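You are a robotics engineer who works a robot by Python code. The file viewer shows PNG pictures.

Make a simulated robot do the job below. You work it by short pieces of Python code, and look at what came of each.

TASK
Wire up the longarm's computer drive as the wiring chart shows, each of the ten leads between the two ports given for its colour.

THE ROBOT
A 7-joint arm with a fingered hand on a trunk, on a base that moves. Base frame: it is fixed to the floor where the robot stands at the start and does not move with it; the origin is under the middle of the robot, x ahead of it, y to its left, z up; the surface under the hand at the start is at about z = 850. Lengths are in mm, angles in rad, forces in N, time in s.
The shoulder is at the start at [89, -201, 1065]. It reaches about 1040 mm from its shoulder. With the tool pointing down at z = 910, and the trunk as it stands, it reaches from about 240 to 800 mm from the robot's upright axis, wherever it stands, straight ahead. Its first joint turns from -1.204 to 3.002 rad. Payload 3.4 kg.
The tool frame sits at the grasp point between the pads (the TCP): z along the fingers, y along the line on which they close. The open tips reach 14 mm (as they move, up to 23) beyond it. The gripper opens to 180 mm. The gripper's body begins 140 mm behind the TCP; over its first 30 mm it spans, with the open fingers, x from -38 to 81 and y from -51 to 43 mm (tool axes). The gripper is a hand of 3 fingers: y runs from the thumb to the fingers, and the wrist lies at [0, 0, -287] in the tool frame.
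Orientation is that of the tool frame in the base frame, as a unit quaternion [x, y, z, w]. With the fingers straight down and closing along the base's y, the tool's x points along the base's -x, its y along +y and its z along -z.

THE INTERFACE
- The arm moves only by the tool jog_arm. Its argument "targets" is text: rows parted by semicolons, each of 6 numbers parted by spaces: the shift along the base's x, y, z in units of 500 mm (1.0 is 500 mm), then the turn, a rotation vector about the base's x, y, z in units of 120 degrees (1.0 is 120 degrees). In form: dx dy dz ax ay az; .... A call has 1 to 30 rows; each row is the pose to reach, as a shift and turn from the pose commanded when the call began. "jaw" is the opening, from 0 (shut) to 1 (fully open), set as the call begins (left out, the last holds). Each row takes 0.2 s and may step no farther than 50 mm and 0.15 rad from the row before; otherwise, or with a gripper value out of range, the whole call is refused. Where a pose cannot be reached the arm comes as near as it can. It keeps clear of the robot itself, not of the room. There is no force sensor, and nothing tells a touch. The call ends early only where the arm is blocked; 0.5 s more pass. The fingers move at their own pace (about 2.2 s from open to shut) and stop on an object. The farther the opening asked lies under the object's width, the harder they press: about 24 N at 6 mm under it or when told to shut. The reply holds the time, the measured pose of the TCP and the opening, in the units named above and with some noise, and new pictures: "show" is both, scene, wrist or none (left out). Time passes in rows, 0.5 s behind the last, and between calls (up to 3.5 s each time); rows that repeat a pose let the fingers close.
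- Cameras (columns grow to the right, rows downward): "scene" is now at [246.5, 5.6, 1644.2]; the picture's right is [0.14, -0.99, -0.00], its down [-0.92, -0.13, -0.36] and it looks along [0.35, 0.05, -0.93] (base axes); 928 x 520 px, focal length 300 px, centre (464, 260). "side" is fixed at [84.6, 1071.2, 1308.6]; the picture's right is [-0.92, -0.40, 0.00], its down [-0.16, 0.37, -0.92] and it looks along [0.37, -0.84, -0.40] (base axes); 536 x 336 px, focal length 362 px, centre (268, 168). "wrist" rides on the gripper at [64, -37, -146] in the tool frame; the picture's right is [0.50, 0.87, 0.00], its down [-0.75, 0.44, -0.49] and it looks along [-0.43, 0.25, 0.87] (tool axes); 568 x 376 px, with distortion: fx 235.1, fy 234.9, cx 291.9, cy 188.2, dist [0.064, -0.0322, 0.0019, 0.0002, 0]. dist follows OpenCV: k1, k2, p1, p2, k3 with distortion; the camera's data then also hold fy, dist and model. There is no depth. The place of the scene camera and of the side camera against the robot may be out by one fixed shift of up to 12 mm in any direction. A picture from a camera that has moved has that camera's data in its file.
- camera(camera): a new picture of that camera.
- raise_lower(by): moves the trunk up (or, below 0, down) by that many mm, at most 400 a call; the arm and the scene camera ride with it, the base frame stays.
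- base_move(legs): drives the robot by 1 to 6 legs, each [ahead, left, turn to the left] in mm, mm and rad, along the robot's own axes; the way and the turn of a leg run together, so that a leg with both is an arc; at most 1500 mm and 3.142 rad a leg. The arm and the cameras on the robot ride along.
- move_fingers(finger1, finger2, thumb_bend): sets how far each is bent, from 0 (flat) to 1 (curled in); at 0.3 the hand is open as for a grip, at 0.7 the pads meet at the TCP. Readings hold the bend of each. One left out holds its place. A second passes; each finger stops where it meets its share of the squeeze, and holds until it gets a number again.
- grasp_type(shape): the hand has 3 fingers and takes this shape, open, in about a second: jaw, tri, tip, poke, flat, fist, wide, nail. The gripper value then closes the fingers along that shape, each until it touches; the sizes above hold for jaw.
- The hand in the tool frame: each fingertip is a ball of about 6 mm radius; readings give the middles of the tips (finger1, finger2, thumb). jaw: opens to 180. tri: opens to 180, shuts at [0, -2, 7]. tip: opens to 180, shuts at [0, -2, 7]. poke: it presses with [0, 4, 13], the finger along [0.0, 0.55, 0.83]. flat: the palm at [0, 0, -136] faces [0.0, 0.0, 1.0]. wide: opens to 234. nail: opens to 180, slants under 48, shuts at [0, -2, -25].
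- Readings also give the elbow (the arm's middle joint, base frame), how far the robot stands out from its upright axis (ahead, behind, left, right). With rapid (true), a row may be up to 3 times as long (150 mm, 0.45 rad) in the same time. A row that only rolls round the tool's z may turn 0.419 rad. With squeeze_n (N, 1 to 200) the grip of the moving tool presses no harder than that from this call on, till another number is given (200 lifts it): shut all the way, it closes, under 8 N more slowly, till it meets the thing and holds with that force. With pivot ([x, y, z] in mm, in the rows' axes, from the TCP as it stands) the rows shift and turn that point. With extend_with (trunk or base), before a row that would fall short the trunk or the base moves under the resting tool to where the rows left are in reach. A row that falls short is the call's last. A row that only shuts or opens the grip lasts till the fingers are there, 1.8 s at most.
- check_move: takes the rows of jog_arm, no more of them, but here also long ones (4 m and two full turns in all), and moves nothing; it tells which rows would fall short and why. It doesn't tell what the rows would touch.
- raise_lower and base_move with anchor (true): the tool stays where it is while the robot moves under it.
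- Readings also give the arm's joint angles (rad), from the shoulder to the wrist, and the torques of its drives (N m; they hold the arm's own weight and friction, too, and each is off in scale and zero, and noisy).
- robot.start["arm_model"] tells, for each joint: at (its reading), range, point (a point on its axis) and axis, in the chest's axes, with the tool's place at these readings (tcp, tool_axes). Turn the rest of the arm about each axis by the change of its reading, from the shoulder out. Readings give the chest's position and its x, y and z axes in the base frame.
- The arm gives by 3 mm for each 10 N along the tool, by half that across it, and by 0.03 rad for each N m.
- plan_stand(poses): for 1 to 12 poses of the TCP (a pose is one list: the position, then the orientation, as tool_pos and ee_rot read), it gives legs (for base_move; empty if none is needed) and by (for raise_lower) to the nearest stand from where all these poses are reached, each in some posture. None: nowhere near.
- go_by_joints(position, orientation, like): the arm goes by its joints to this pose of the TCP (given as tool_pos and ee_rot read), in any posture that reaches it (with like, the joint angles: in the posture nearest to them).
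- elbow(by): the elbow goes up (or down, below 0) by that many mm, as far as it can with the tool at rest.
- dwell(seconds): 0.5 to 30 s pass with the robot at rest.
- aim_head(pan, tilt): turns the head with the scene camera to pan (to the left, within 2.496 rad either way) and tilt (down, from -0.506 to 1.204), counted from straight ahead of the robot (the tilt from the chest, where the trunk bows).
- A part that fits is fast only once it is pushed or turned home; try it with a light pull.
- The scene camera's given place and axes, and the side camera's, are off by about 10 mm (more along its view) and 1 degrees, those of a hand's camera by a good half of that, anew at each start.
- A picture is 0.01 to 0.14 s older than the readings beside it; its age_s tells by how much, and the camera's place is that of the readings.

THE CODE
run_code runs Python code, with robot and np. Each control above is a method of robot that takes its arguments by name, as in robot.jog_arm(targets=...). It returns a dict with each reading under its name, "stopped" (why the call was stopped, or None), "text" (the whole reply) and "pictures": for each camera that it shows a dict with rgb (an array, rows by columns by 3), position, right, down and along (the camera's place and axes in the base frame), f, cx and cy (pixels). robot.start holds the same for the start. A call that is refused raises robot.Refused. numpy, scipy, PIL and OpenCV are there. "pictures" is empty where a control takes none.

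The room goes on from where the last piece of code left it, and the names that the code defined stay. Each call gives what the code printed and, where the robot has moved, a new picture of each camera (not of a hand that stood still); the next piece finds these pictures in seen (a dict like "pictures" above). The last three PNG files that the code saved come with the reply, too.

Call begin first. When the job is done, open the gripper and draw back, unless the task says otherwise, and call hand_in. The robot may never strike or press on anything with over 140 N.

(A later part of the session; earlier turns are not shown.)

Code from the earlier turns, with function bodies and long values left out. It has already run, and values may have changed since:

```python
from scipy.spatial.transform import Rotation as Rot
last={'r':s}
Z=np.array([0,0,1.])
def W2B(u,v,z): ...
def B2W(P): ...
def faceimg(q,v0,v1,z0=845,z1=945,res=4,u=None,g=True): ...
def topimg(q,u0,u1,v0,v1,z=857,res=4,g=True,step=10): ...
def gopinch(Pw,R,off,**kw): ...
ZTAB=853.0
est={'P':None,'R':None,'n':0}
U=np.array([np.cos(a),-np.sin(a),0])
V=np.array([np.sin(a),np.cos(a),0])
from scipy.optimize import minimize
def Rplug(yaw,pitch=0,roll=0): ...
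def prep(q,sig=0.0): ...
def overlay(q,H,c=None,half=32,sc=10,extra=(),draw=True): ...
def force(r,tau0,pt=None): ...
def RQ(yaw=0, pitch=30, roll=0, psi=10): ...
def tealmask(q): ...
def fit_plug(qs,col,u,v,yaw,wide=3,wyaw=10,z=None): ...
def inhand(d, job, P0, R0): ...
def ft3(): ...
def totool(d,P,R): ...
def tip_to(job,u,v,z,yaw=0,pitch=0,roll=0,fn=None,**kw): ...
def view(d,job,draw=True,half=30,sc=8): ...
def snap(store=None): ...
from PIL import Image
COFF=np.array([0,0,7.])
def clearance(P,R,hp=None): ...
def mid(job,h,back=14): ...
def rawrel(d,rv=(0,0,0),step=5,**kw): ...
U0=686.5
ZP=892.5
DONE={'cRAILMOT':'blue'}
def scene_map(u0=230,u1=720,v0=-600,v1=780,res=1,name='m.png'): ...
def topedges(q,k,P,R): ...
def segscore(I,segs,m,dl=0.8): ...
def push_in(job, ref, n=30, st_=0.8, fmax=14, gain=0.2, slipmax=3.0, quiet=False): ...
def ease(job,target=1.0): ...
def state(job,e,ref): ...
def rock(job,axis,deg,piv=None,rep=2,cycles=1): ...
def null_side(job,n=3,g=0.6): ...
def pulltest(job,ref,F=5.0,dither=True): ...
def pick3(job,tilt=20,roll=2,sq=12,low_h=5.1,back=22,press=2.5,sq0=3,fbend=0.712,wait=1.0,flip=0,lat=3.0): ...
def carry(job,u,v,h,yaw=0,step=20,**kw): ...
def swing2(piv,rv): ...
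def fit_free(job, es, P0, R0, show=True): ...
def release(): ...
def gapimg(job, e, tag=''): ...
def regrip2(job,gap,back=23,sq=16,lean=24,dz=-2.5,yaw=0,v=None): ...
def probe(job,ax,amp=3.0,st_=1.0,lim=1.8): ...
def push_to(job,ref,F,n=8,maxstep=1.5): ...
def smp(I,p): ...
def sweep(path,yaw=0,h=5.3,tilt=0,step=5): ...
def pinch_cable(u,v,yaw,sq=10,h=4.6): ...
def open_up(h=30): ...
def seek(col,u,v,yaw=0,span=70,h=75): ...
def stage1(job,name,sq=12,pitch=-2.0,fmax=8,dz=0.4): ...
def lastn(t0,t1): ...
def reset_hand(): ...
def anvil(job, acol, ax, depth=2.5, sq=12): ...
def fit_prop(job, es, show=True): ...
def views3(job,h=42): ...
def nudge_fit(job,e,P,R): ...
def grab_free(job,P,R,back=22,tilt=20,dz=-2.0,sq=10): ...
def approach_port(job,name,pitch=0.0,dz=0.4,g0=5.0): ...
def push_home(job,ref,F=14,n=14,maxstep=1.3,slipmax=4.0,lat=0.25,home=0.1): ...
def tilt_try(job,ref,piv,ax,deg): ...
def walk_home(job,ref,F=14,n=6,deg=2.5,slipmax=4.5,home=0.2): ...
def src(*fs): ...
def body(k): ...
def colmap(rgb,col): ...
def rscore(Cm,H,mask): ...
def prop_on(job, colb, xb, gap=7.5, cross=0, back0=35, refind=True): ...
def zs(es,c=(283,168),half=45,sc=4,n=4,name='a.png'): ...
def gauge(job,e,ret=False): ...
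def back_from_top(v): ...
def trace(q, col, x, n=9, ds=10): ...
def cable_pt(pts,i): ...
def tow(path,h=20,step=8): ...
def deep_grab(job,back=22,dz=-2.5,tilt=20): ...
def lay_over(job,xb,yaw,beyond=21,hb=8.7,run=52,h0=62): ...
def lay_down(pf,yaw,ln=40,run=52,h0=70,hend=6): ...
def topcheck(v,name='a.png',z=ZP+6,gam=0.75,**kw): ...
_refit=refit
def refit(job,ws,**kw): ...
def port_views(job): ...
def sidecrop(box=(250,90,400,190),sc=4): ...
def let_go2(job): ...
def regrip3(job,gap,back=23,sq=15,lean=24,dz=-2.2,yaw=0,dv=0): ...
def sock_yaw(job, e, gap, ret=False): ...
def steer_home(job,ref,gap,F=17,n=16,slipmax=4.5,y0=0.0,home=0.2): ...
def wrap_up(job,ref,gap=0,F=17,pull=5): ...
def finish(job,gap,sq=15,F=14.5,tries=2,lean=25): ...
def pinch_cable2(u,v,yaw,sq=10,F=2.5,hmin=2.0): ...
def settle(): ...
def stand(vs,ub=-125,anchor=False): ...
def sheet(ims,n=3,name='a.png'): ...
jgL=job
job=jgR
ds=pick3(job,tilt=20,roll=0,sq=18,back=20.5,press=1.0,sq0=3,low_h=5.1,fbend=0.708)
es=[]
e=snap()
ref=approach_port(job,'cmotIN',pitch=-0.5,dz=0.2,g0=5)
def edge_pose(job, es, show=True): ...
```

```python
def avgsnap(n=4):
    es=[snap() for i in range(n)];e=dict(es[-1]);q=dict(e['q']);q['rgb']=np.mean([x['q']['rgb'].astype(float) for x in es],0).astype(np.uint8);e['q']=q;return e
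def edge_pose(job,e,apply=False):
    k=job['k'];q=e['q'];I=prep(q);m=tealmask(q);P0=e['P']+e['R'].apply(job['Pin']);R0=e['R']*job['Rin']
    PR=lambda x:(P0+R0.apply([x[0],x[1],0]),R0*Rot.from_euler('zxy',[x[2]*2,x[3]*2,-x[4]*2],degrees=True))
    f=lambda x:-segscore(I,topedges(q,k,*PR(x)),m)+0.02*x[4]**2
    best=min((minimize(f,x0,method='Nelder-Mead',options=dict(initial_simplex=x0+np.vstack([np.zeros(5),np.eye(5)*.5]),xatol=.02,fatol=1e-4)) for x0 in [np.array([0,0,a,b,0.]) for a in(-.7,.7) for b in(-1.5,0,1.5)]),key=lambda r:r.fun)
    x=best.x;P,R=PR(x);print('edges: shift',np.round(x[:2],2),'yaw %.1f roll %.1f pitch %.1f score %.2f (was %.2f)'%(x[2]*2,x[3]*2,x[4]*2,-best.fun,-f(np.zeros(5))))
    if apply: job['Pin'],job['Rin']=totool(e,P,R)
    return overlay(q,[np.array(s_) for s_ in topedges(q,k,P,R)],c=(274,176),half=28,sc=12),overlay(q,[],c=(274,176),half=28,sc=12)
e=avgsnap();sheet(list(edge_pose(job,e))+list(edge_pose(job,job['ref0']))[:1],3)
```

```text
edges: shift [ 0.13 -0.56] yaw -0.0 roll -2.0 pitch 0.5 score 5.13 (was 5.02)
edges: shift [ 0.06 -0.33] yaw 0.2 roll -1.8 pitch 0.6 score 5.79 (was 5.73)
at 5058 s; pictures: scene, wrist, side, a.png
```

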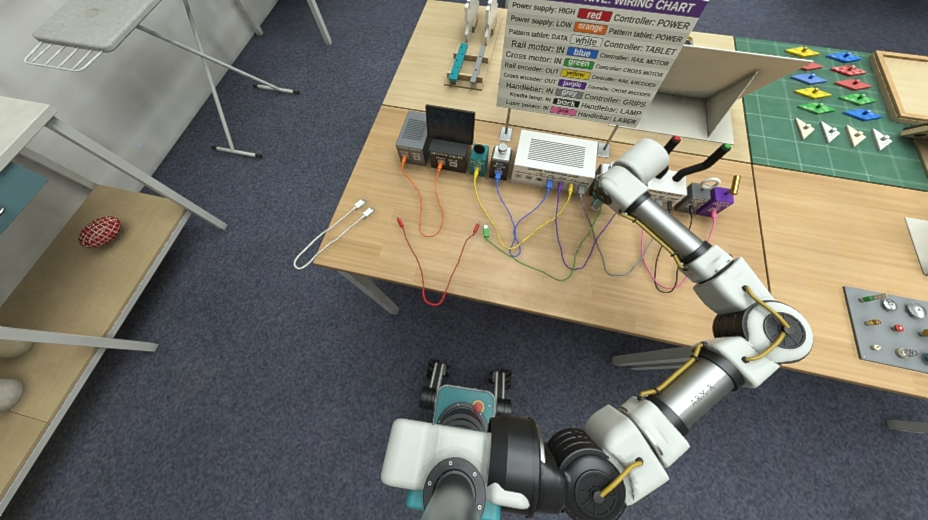

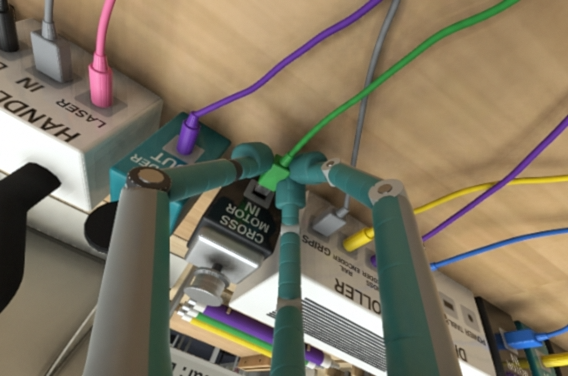

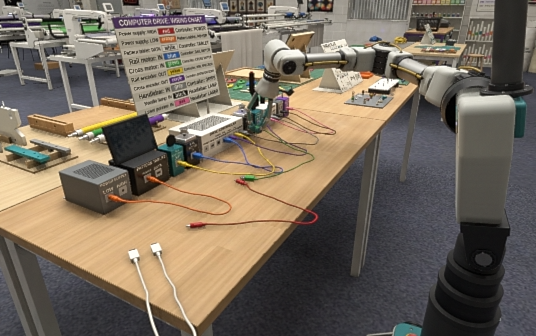

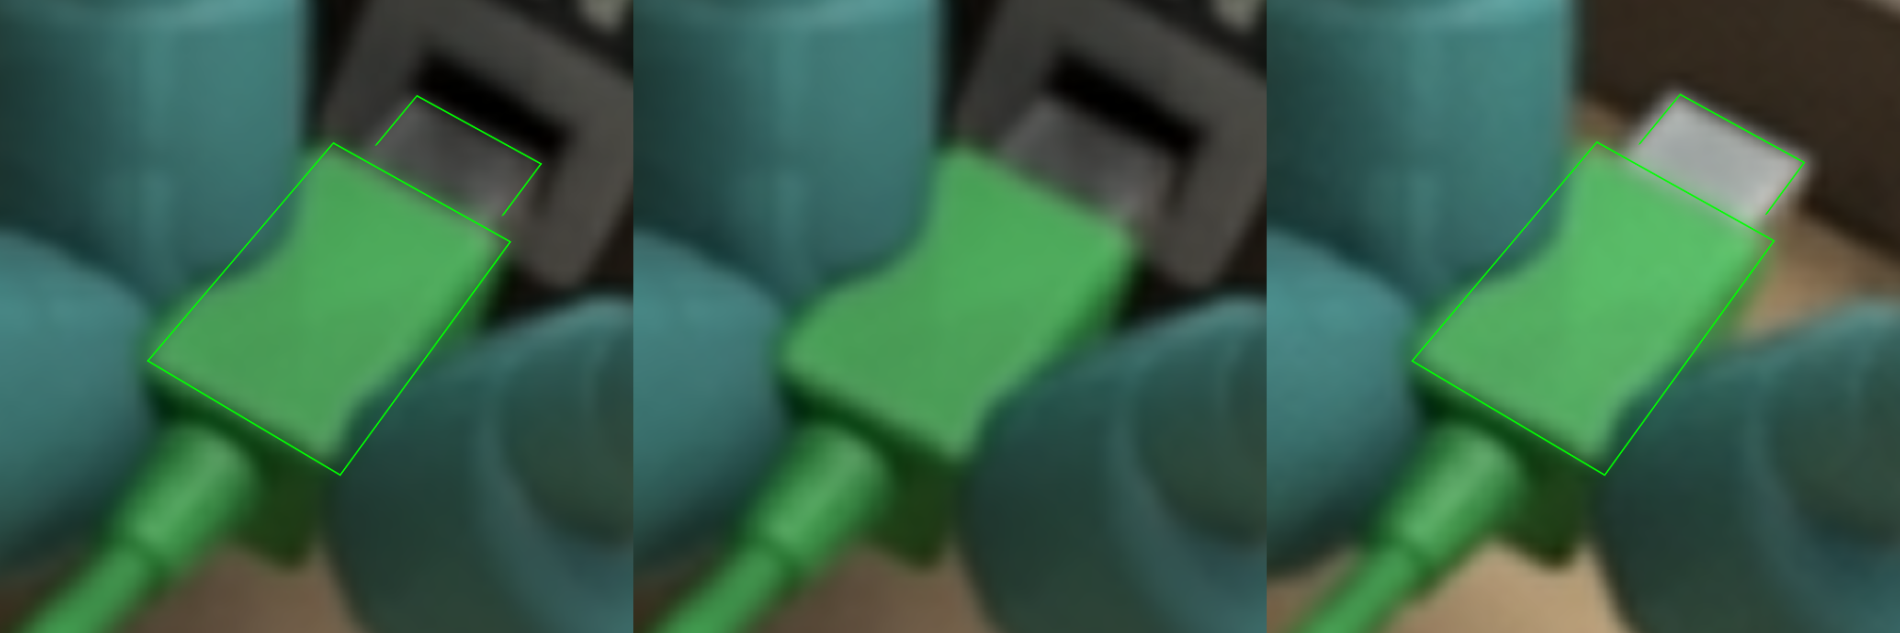

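```python
job['Pin']=job['Pin']+job['Rin'].apply([0,-0.35,0]);job['Rin']=job['Rin']*Rot.from_euler('x',-3.2,degrees=True)
v,z=job['port'];tip_to(job,U0-6.5,v,z+0.2,step=3,pitch=-0.5);tip_to(job,U0-5,v,z+0.2,step=3,pitch=-0.5);ref=snap();job['ref']=ref;job['tau0']=np.array(ref['r']['joint torques'])
seq=push_in(job,ref,n=22,st_=.9,fmax=8,gain=.15,slipmax=2);g=gauge(job,seq[-1]);y,im=sock_yaw(job,seq[-1],np.clip(g,0,11.6),True);print(g,y);sheet([view(x,job) for x in (ref,seq[-1])]+[im,gauge(job,seq[-1],True)[1]],4)
```

```text
cmd -4.1 depth -4.1 slip 0.0 (1.00) F [ 0.2 -0.1 -0.2] v,z [-0.   0.1]
cmd -3.2 depth -3.2 slip 0.0 (1.00) F [ 0.1 -0.  -0.3] v,z [-0.   0.1]
cmd -2.3 depth -2.5 slip 0.1 (1.00) F [-0.4  0.1  0.2] v,z [-0.   0.1]
cmd -1.4 depth -1.4 slip 0.1 (1.00) F [ 0.4 -0.1 -0.5] v,z [-0.   0.1]
cmd -0.5 depth -0.2 slip 0.1 (1.00) F [ 1.2 -0.1 -1. ] v,z [-0.   0.1]
cmd 0.4 depth 0.1 slip 0.1 (1.00) F [-0.3 -0.1 -0.2] v,z [-0.  0.]
cmd 1.3 depth 0.5 slip 0.2 (1.00) F [-1.6  0.1  0.4] v,z [-0.  0.]
cmd 2.2 depth 1.3 slip 0.3 (0.99) F [-1.8 -0.4 -0.4] v,z [-0.  0.]
cmd 3.1 depth 0.8 slip 0.6 (0.99) F [-4.9 -0.4  0.4] v,z [-0.  0.]
cmd 4.0 depth 1.7 slip 0.6 (0.99) F [-5.  -0.5  0.5] v,z [-0.  0.]
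cmd 4.9 depth 1.1 slip 1.0 (0.99) F [-8.  -0.4  0.1] v,z [-0.  0.]
cmd 5.8 depth 2.5 slip 0.9 (0.99) F [-7.  -0.7  0.1] v,z [-0.  0.]
cmd 6.7 depth 2.5 slip 1.1 (0.99) F [-9.2 -0.1  0.8] v,z [-0.  0.]
end: force peak 9.2 depth 2.5
9.2 -2.426197357564328
at 5071 s; pictures: scene, wrist, side, a.png
```

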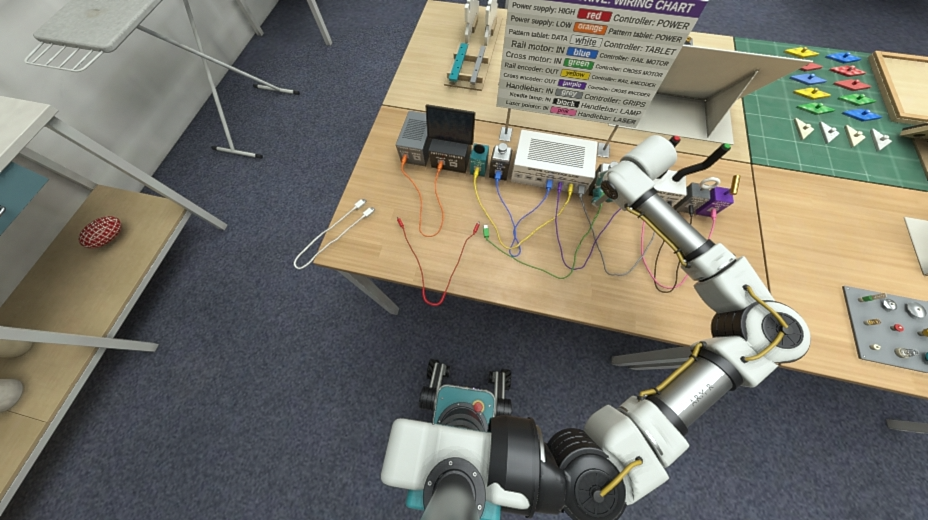

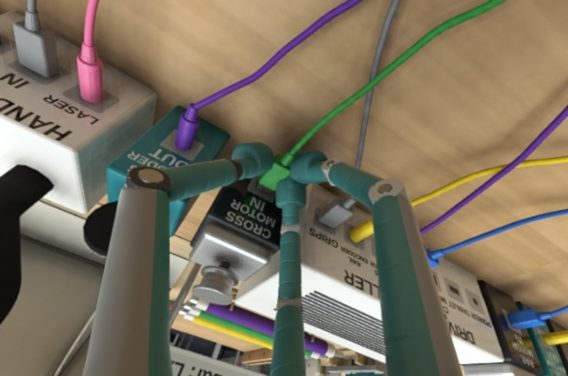

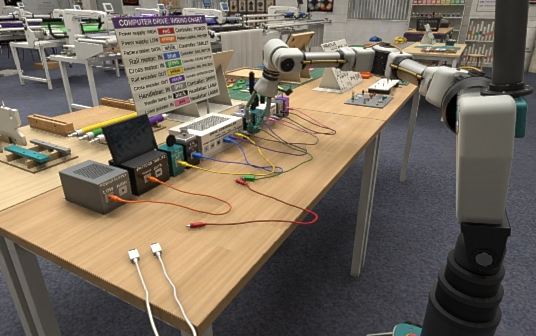

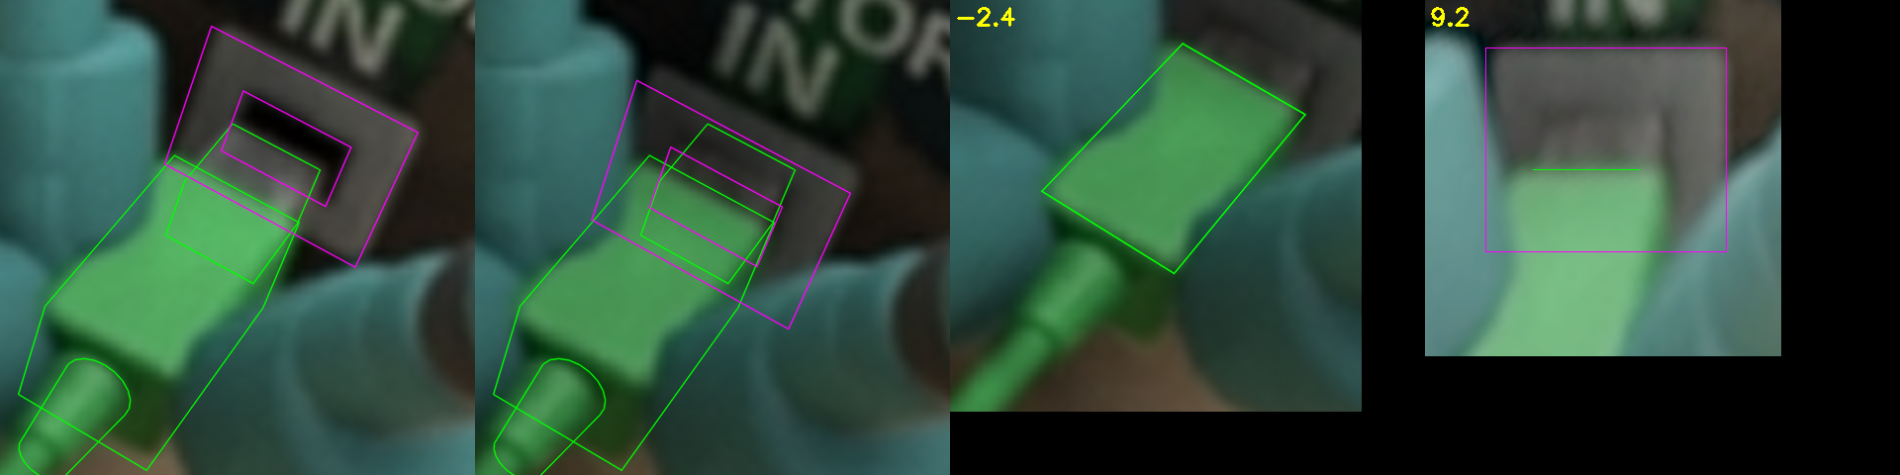

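```python
def rock_home(job,ref,F=13,n=6,deg=2.0,slipmax=4.5,home=0.3,axes=None):
    piv=W2B(U0,job['port'][0],ZP-0.3);why='steps';axes=axes or [Z,V,U];e=snap()
    for it in range(n):
        for j in range(5):
            f=force(last['r'],job['tau0'])
            if -f[0]>F-0.8: break
            s_=np.clip(0.42*(F+f[0]),0,1.3)
            if clearance(est['P']+U*(s_+0.3*f[0]),est['R'])[0]<0.3: why='clearance';break
            lat=np.clip(0.25*np.sign(f)*np.maximum(abs(f)-0.5-0.06*abs(f[0]),0),-.4,.4)
            rawrel(U*s_+V*lat[1]+Z*(lat[2]-0.05*s_));e=snap();f,sl,dp=state(job,e,ref)
            if sl>slipmax: why='slip';break
        f,sl,dp=state(job,e,ref);g=gauge(job,e);print('push',np.round(f,1),'slip %.1f depth %.1f gauge %.1f'%(sl,dp,g),end=' | ')
        if why!='steps': print();break
        g0=g;e=rock(job,axes[it%len(axes)],deg,piv);f,sl,dp=state(job,e,ref);g=gauge(job,e)
        print('rock',np.round(f,1),'slip %.1f depth %.1f gauge %.1f yaw %.1f'%(sl,dp,g,sock_yaw(job,e,np.clip(g,0,12))),ft3()[2])
        if ft3()[2][1]>job['ty']+3.5: why='lost';break
        if sl>slipmax: why='slip';break
        if g<=home and g0<=home+0.4 and -f[0]>F-3.5: why='home';break
    print('end:',why);sheet([sock_yaw(job,e,np.clip(g,0,12),True)[1],gauge(job,e,True)[1]],2);return why,g
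why,g=rock_home(job,ref,F=12,n=6)
```

```text
push [-11.7  -1.    0.7] slip 1.5 depth 5.5 gauge 5.4 | rock [-11.2  -1.2   0.7] slip 1.5 depth 5.7 gauge 5.0 yaw -1.4 [-0.2, -21.1, 6.0]
push [-12.7  -0.4   0.9] slip 1.6 depth 5.9 gauge 4.4 | rock [-12.5  -1.    0.4] slip 1.8 depth 5.8 gauge 4.4 yaw -1.9 [-0.2, -21.1, 6.0]
push [-12.5  -1.    0.4] slip 1.8 depth 5.8 gauge 4.4 | rock [-11.2  -1.    0.3] slip 1.8 depth 6.2 gauge 4.2 yaw -2.2 [-0.2, -21.1, 6.0]
push [-11.2  -1.    0.3] slip 1.8 depth 6.2 gauge 4.2 | rock [-9.9 -0.3  0.4] slip 1.8 depth 6.7 gauge 4.1 yaw -2.1 [-0.2, -21.1, 6.0]
push [-12.3  -0.8   0.7] slip 2.0 depth 6.5 gauge 3.7 | rock [-10.6  -1.3   1.1] slip 1.9 depth 7.2 gauge 3.4 yaw -2.0 [-0.2, -21.1, 6.0]
push [-12.1  -1.4   1.2] slip 2.0 depth 7.2 gauge 3.8 | rock [-13.7  -0.6   1. ] slip 2.3 depth 6.3 gauge 3.3 yaw -1.3 [-0.2, -21.1, 6.0]
end: steps
at 5089 s; pictures: scene, wrist, side, a.png
```

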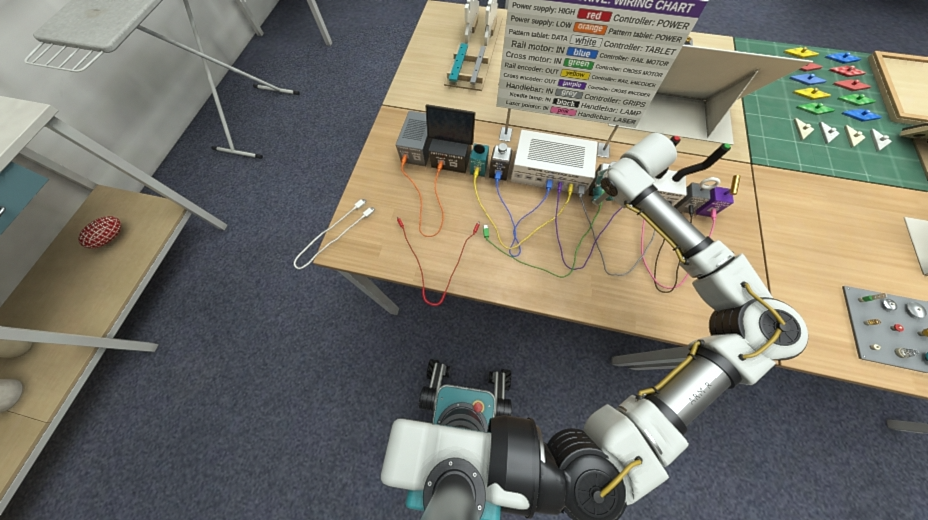

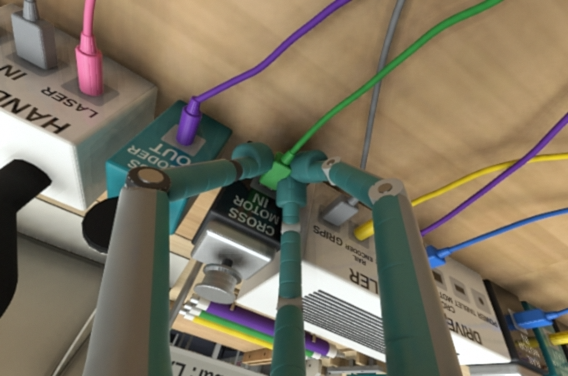

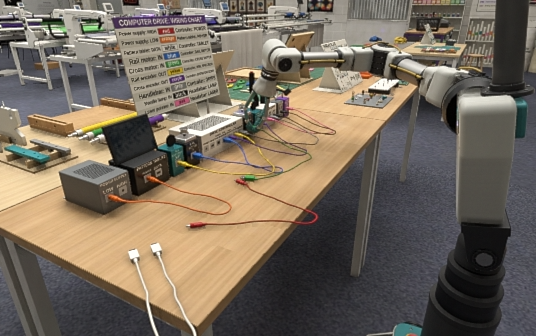

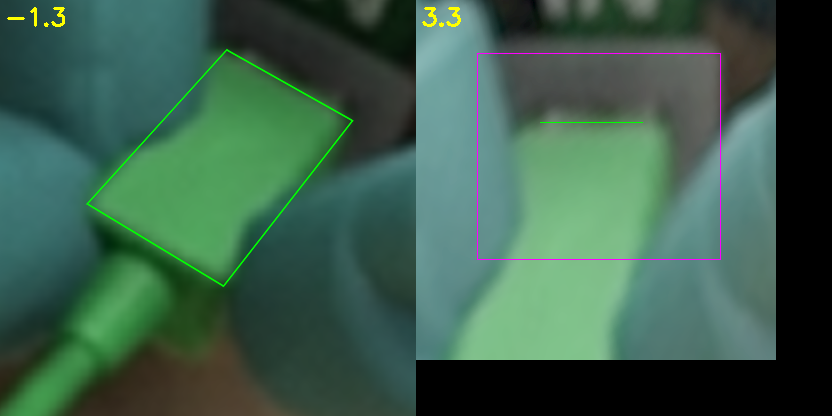

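```python
why,g=rock_home(job,ref,F=16,n=6,home=-0.5)
```

```text
push [-15.6   0.1   1.2] slip 2.8 depth 7.5 gauge 1.9 | rock [-12.8  -0.9   0.6] slip 2.9 depth 8.3 gauge 4.4 yaw 1.6 [0.1, -21.4, 6.8]
push [-12.8  -0.9   0.6] slip 2.9 depth 8.3 gauge 4.4 | 
end: clearance
at 5094 s; pictures: scene, wrist, side, a.png
```

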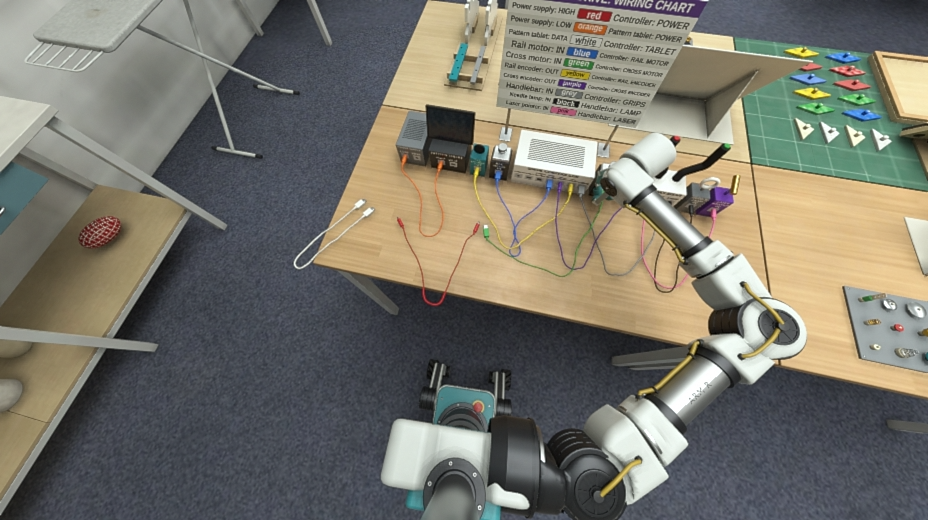

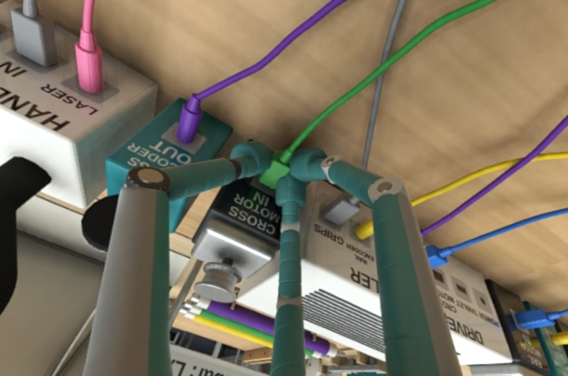

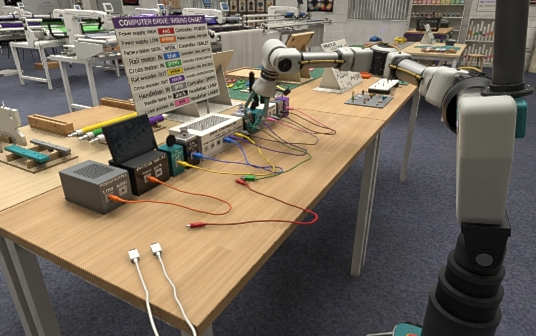

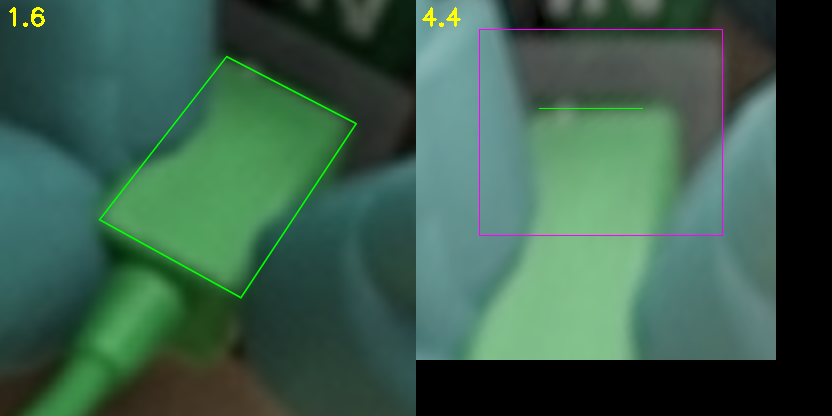

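```python
let_go2(job);es=port_views(job);P,R,pit,yw=fit_free(job,es,W2B(U0-3.0,job['port'][0],ZP),Rplug(0));print(B2W(P))
```

```text
front [-2.6 -0.3 -1.1] pitch -3.2 yaw 2.7 score 6.07 [array([-2. ,  0.9]), array([0.6, 0.6]), array([-0.1,  0.1])]
[683.88 -51.52 890.98]
at 5109 s; pictures: scene, wrist, side, a.png
```

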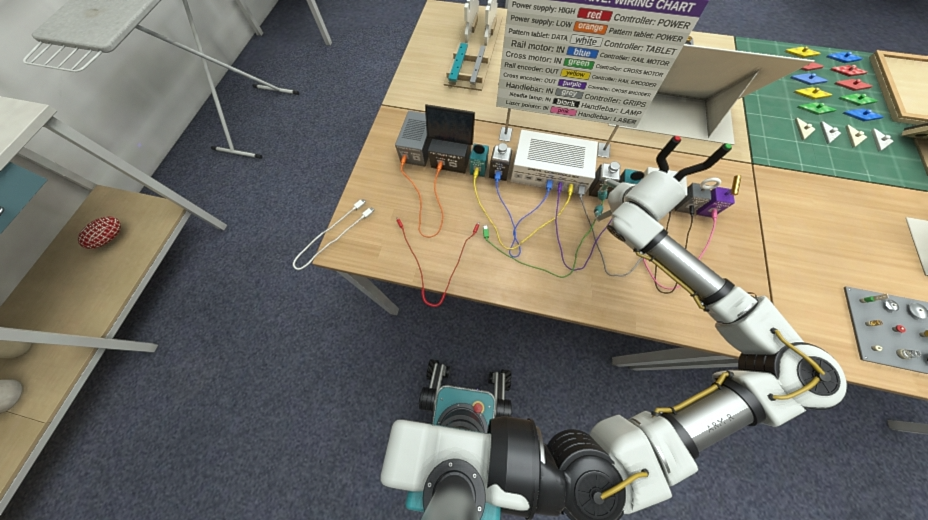

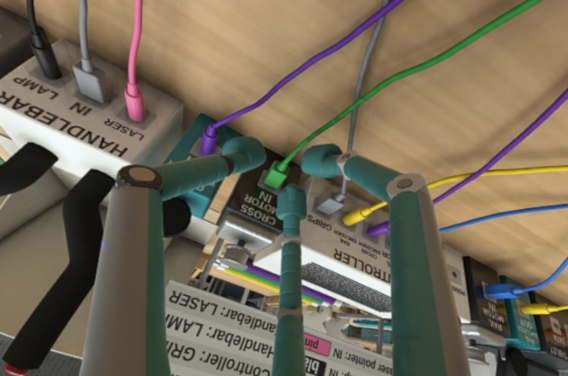

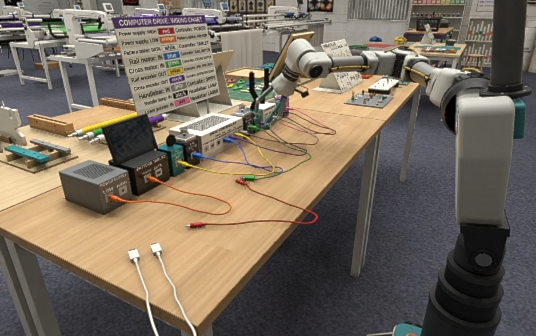

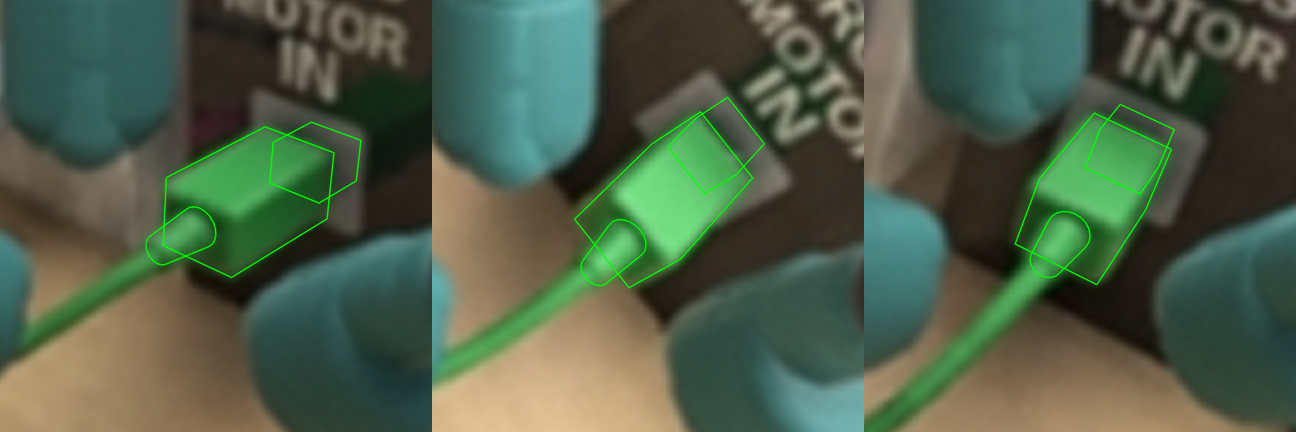

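```python
g=regrip3(job,2.8,back=22,sq=18,lean=26,dz=-0.6,yaw=1.5);print(null_side(job))
piv=W2B(U0+2,job['port'][0],ZP-0.3);swing2(piv,Z*np.radians(-1.5));ref=snap();job['ref']=ref;print(gauge(job,ref),sock_yaw(job,ref,2.8))
why,g=rock_home(job,ref,F=16,n=6,home=0.2)
```

```text
plate [-1.7  1. ] [-0.   0.3]
4 N [[5.2, 2.2, 8.3], [-4.1, 2.4, 7.9], [-0.6, -23.2, 6.8]] [ 0.5  0.3 -0.6]
10 N [[3.8, 1.9, 7.8], [-4.1, 2.4, 7.9], [-1.0, -21.7, 6.8]] [ 0.9 -0.1 -1.4]
18 N [[3.8, 1.9, 7.8], [-2.6, 1.4, 8.4], [0.7, -21.4, 6.2]] [ 1.2 -0.2 -1.3]
[0.6 0.1 0.4]
7.6 0.1324548032464521
push [-13.    0.6   2.3] slip 1.5 depth 9.4 gauge 5.7 | rock [-11.2  -0.2   1.9] slip 1.5 depth 10.0 gauge 5.4 yaw 0.4 [0.7, -21.4, 6.2]
push [-15.9  -0.2   2.4] slip 2.2 depth 12.7 gauge 2.5 | rock [-15.2   0.2   1.3] slip 3.0 depth 12.2 gauge 3.2 yaw 1.2 [0.7, -21.4, 6.2]
push [-15.6  -0.1   1.6] slip 3.0 depth 12.4 gauge -0.6 | rock [-14.8  -1.4   1.9] slip 3.3 depth 12.3 gauge 3.0 yaw 1.1 [0.7, -21.4, 6.2]
push [-15.2  -0.4   2.5] slip 3.3 depth 12.7 gauge 2.2 | rock [-15.8  -0.5   2.6] slip 3.7 depth 12.1 gauge -0.1 yaw 1.9 [0.7, -21.4, 6.2]
push [-15.8  -0.5   2.6] slip 3.7 depth 12.1 gauge -0.1 | rock [-15.1  -0.6   1.1] slip 3.8 depth 12.2 gauge 3.2 yaw 1.0 [0.7, -21.4, 6.2]
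push [-15.7  -0.3   2.1] slip 3.7 depth 12.5 gauge 2.8 | rock [-15.   -1.1   1.2] slip 4.1 depth 12.4 gauge 3.0 yaw 1.9 [0.7, -21.4, 6.2]
end: steps
at 5141 s; pictures: scene, wrist, side, a.png
```

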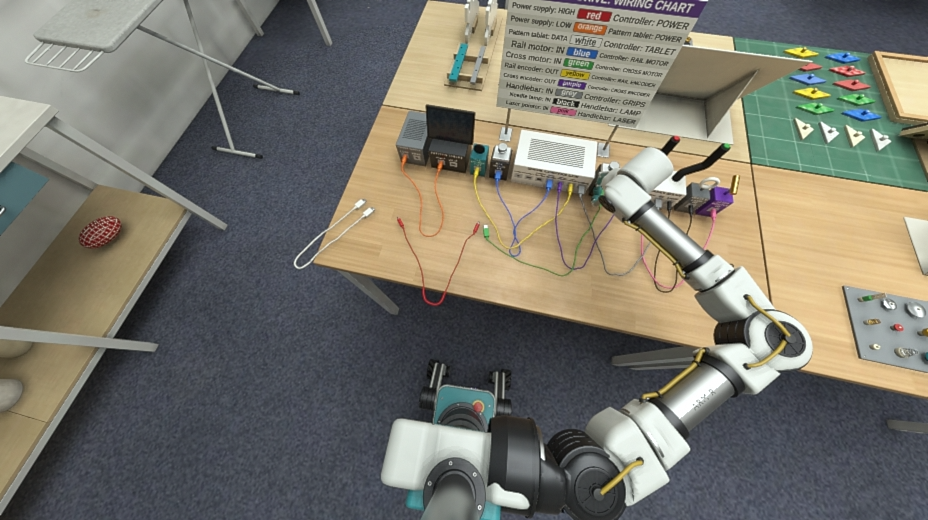

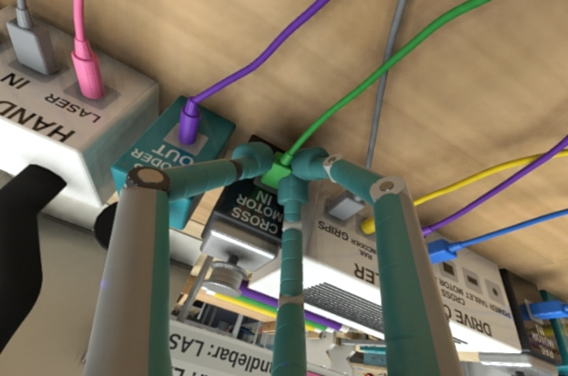

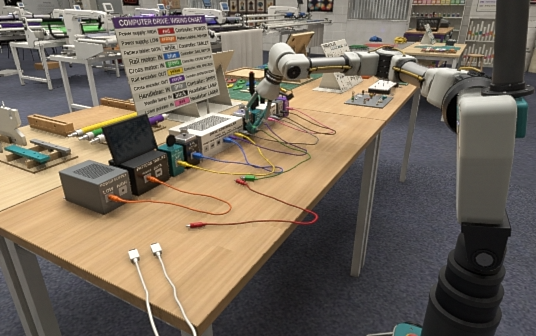

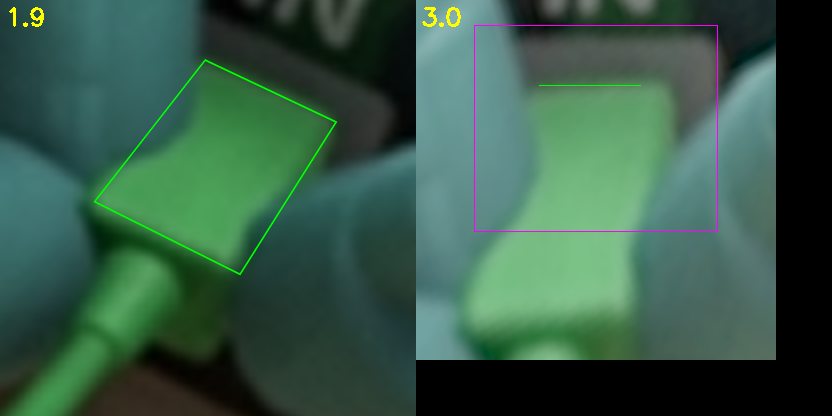

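```python
print(ease(job,0));print(null_side(job));e=pulltest(job,ref,5,dither=False)
let_go2(job);DONE['cmotIN']='green';im=topcheck(-52,z=ZP+5,w=80,res=10)
```

```text
[ 2.35 -1.97  1.  ]
[ 2.4 -0.  -0.8]
pull (N, moved mm): [(3.7, -0.2), (4.3, -0.4), (4.5, -0.8)]
at 5162 s; pictures: scene, wrist, side, a.png
```

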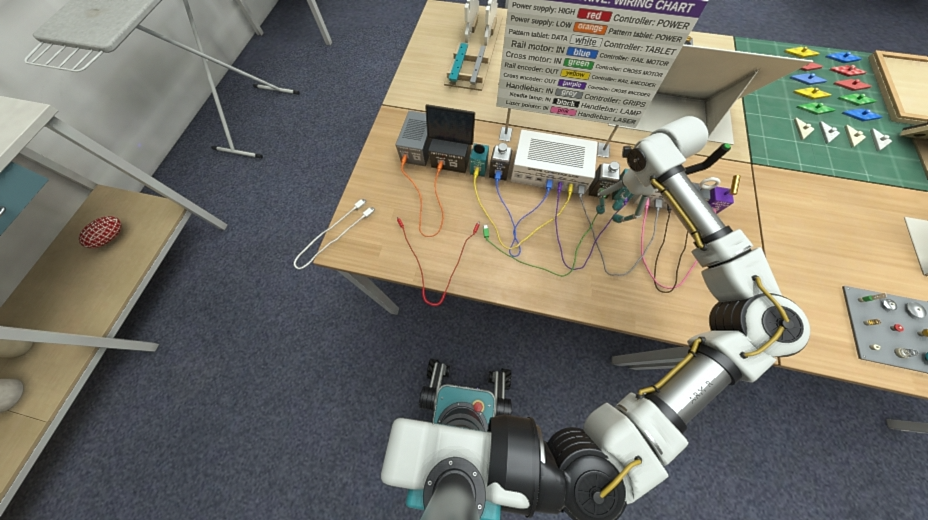

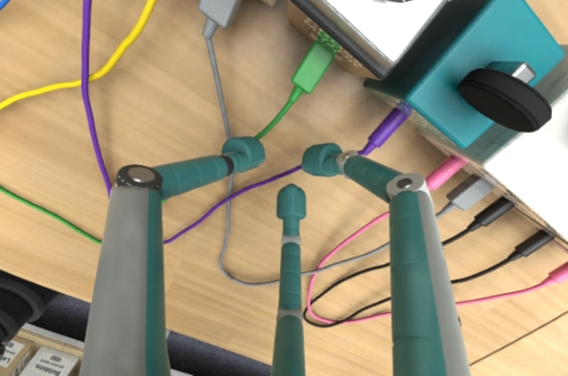

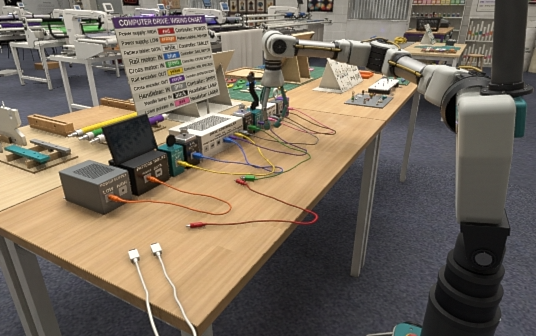

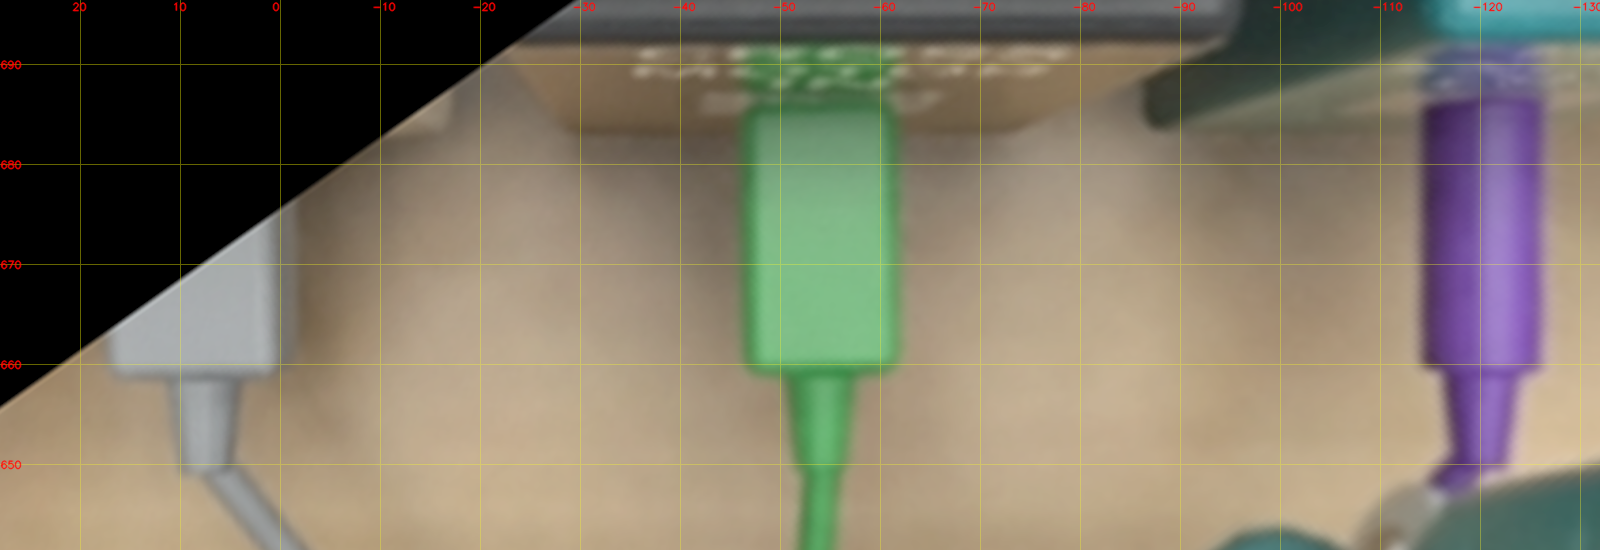

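```python
back_from_top(-40);gopinch(W2B(520,60,ZTAB+100),RQ(0,8,0,0),COFF,step=30);stand(110)
job=jgL;job['x']=np.array([480,272,14.]);gopinch(mid(job,55,14),RQ(14,10,0,0),np.array([-3,-6,7.]),step=30);e=snap()
x,PR,s=fit_plug([e['q']],'green',*job['x'],wide=15,wyaw=25);print(np.round(x,1),s);job['x']=x
Image.fromarray(topimg(e['q'],420,540,210,340,z=859,res=6)).save('a.png')
```

```text
base at [-96.3, 317.3, 0.004] tool [514. 158. 962.]
[481.9 271.4  17.7] 0.6992364165187755
at 5185 s; pictures: scene, wrist, side, a.png
```

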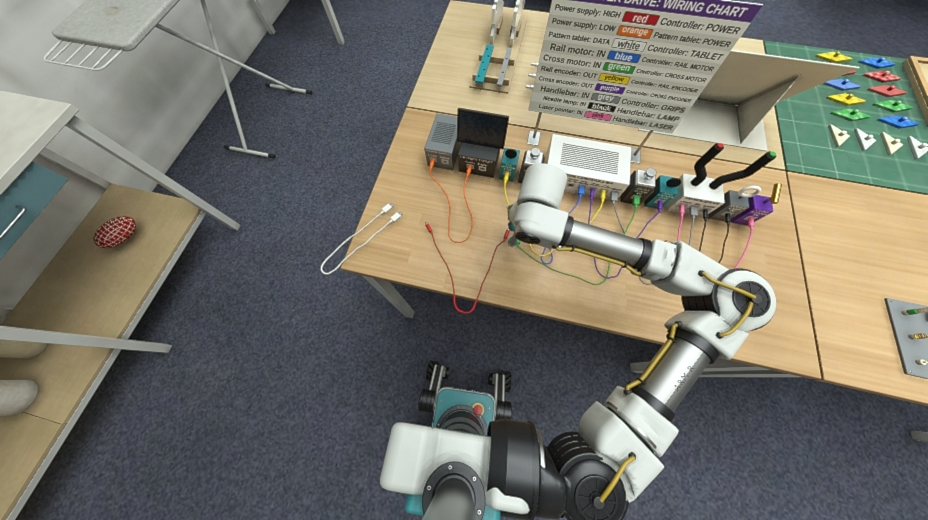

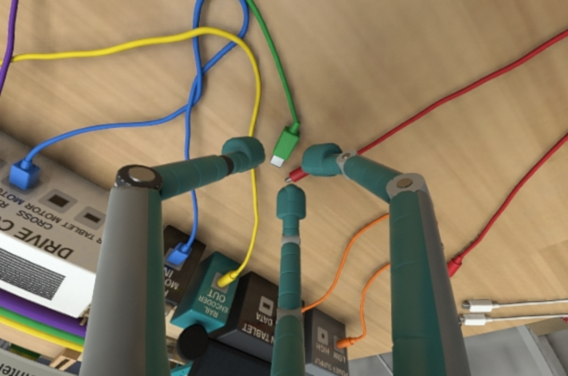

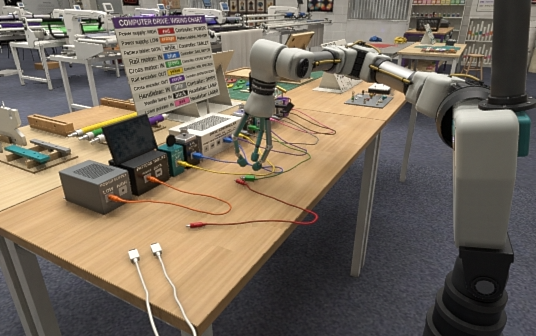

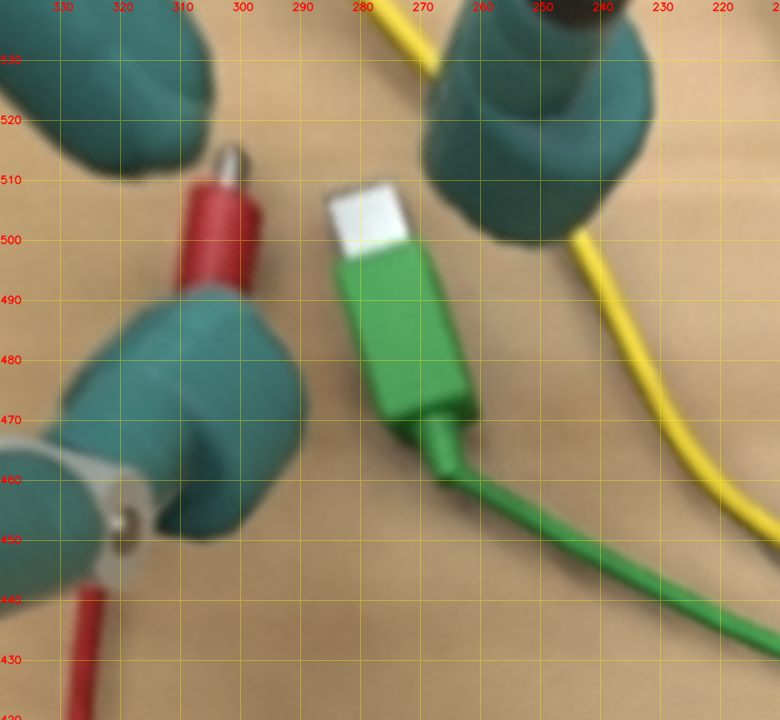

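```python
def refit(job,ws,**kw):
    if job.get('frozen'): return
    if not job['k']['round']: kw.setdefault('sroll',1.0)
    _refit(job,ws,**kw)
ds=pick3(job,tilt=22,roll=0,sq=18,back=21.5,press=1.0,sq0=3,low_h=5.1,fbend=0.71);job['ty']=ft3()[2][1]
es=[]
for u,v,h,y in((505,275,55,18),(560,230,70,15),(610,165,65,5),(630,146,50,0)):
    es.append(carry(job,u,v,h,yaw=y,step=9))
e=avgsnap();refit(job,[e['w'],snap()['w']],spitch=1.5);job['ref0']=e
sheet([view(x,job) for x in (ds[0],ds[-1],es[-1])]+[edge_pose(job,e)[0][::2,::2]],4)
```

```text
preset [[5.0, 2.8, 6.5], [-5.3, 1.9, 7.5], [0.0, -26.8, 7.0]]
fit [482.45 271.6   18.22] 0.52
fit [481.92 271.25  17.7 ] 0.48
fit [482.19 270.74  18.06] 0.49
shut [[3.8, 1.8, 6.8], [-5.3, 1.9, 7.5], [0.8, -22.5, 6.5]] 15.2
hand fit: shift [ 0.41 -0.07  0.02] yaw,pitch,roll [0.22 0.08 0.08] score 9.39 0.51
[[-24.7, 12.1, -0.9], [-16.0, 12.2, 1.9], [-22.1, -12.2, 0.5]]
pressed [[3.8, 1.8, 6.8], [-5.0, 2.3, 8.6], [0.8, -22.5, 6.5]] [-0.33 -0.08  3.32] [-0.19  0.31  1.  ]
squeezed [[3.2, 2.0, 6.9], [-4.3, 2.1, 6.4], [0.1, -21.9, 5.6]] [-0.57 -0.77  1.23] [0.34 1.25 0.99]
lifted [[3.2, 2.0, 6.9], [-4.3, 2.1, 6.4], [0.3, -21.1, 5.6]] [0.5  1.18 0.98]
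hand fit: shift [ 0.7   0.8  -0.01] yaw,pitch,roll [-0.73 -0.08  0.24] score 9.42 0.46
in hand [-19.89  -9.53  14.91] [-0.93 -0.01  0.37] tips on plug [[-24.5, 11.3, -1.3], [-17.7, 11.5, 2.0], [-22.1, -11.7, 1.1]]
at [505. 275. 908.] held 0.36 [-0.05  0.92  0.95]
at [560. 230. 923.] held 0.46 [-0.03  0.97  0.95]
at [610. 165. 918.] held 0.36 [0.03 1.06 0.93]
at [630. 146. 903.] held 0.46 [0.06 0.97 0.94]
hand fit: shift [0.15 0.24 0.11] yaw,pitch,roll [-1.47 -0.98  0.22] score 8.84 0.43
in hand [-19.95  -9.78  15.21] [-0.92 -0.03  0.39] tips on plug [[-24.9, 11.0, -1.5], [-18.2, 11.3, 1.9], [-22.0, -12.0, 1.0]]
edges: shift [-0.18 -0.41] yaw 1.0 roll 0.9 pitch 0.3 score 5.09 (was 4.93)
at 5209 s; pictures: scene, wrist, side, a.png
```

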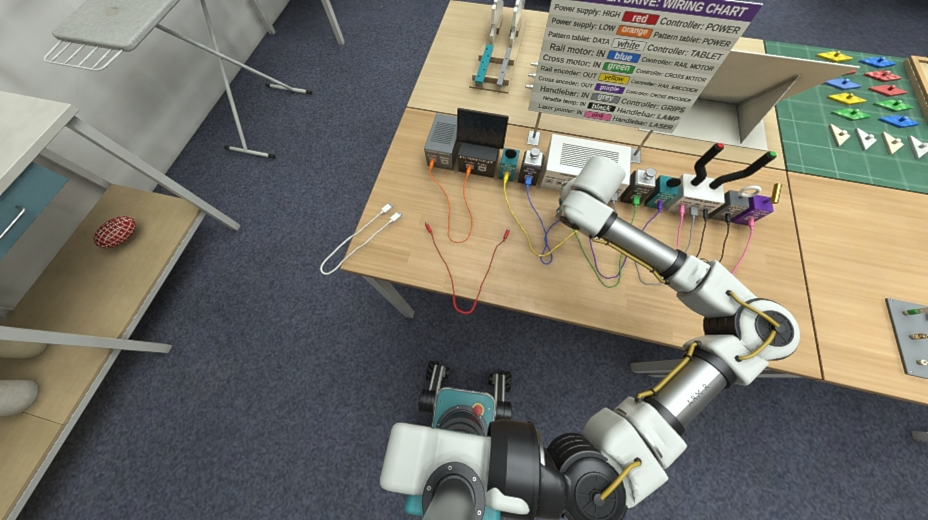

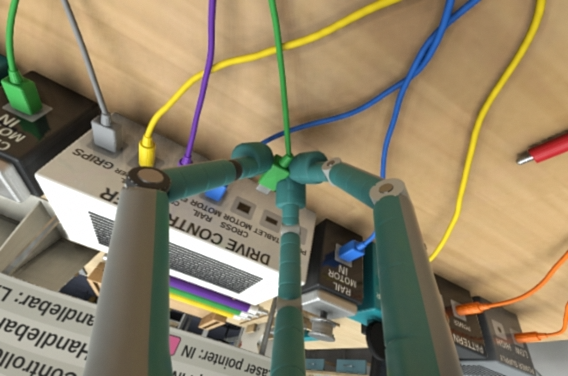

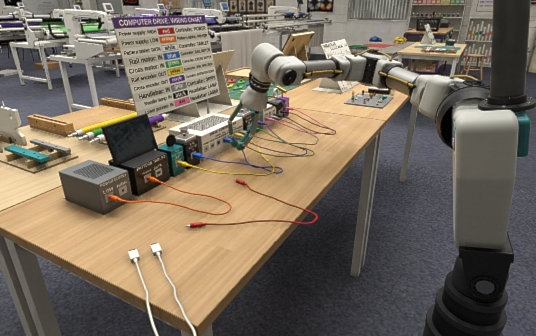

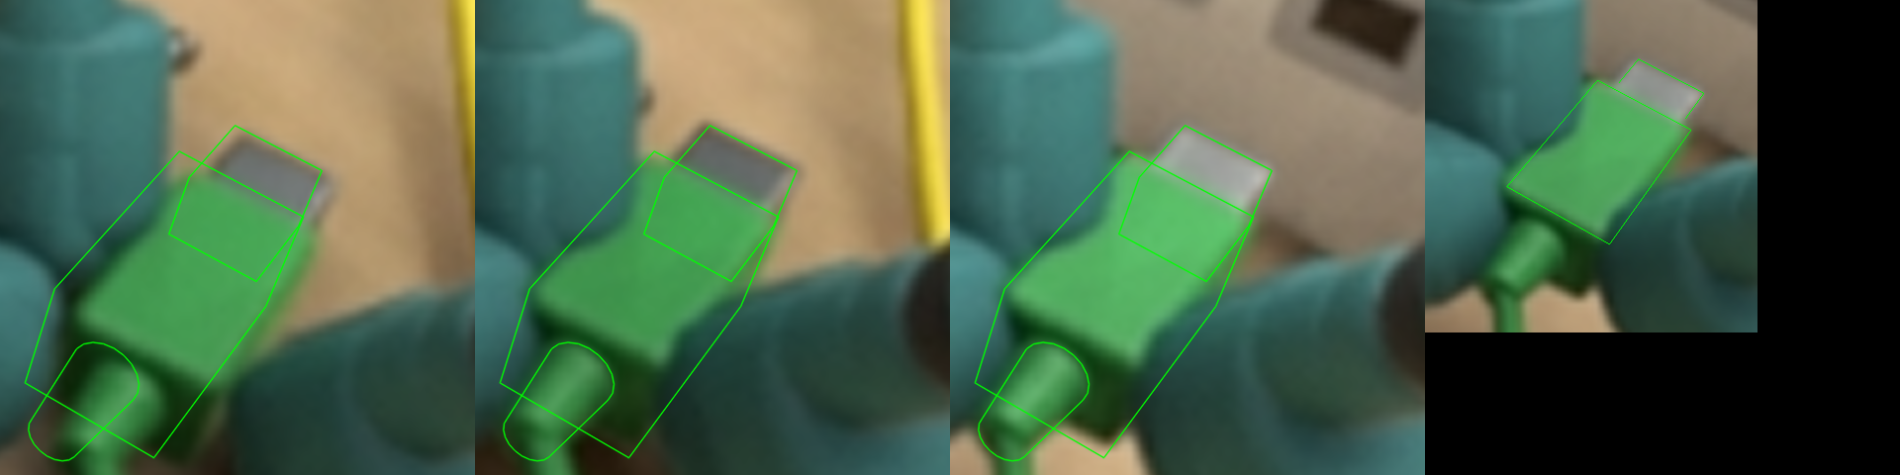

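```python
job['Pin']=job['Pin']+job['Rin'].apply([0,-0.3,0]);job['Rin']=job['Rin']*Rot.from_euler('zy',[1.4,-0.5],degrees=True);job['frozen']=True
ref=approach_port(job,'cCROSSMOT',pitch=-0.3,dz=0.2,g0=5);print(ft3(),job['port']);sheet([view(ref,job),faceimg(ref['q'],90,210,860,935,res=6)],2)
```

```text
at [647. 145. 892.] held 0.41 [-0.03 -0.13  0.99]
18 hole [145.35 891.52   0.98]
11 hole [144.68 892.15   0.91]
[[3.2, 2.0, 6.9], [-4.3, 2.1, 6.4], [0.3, -21.1, 5.6]] (np.float64(145.01232047013937), np.float64(891.836742247641))
at 5214 s; pictures: scene, wrist, side, a.png
```

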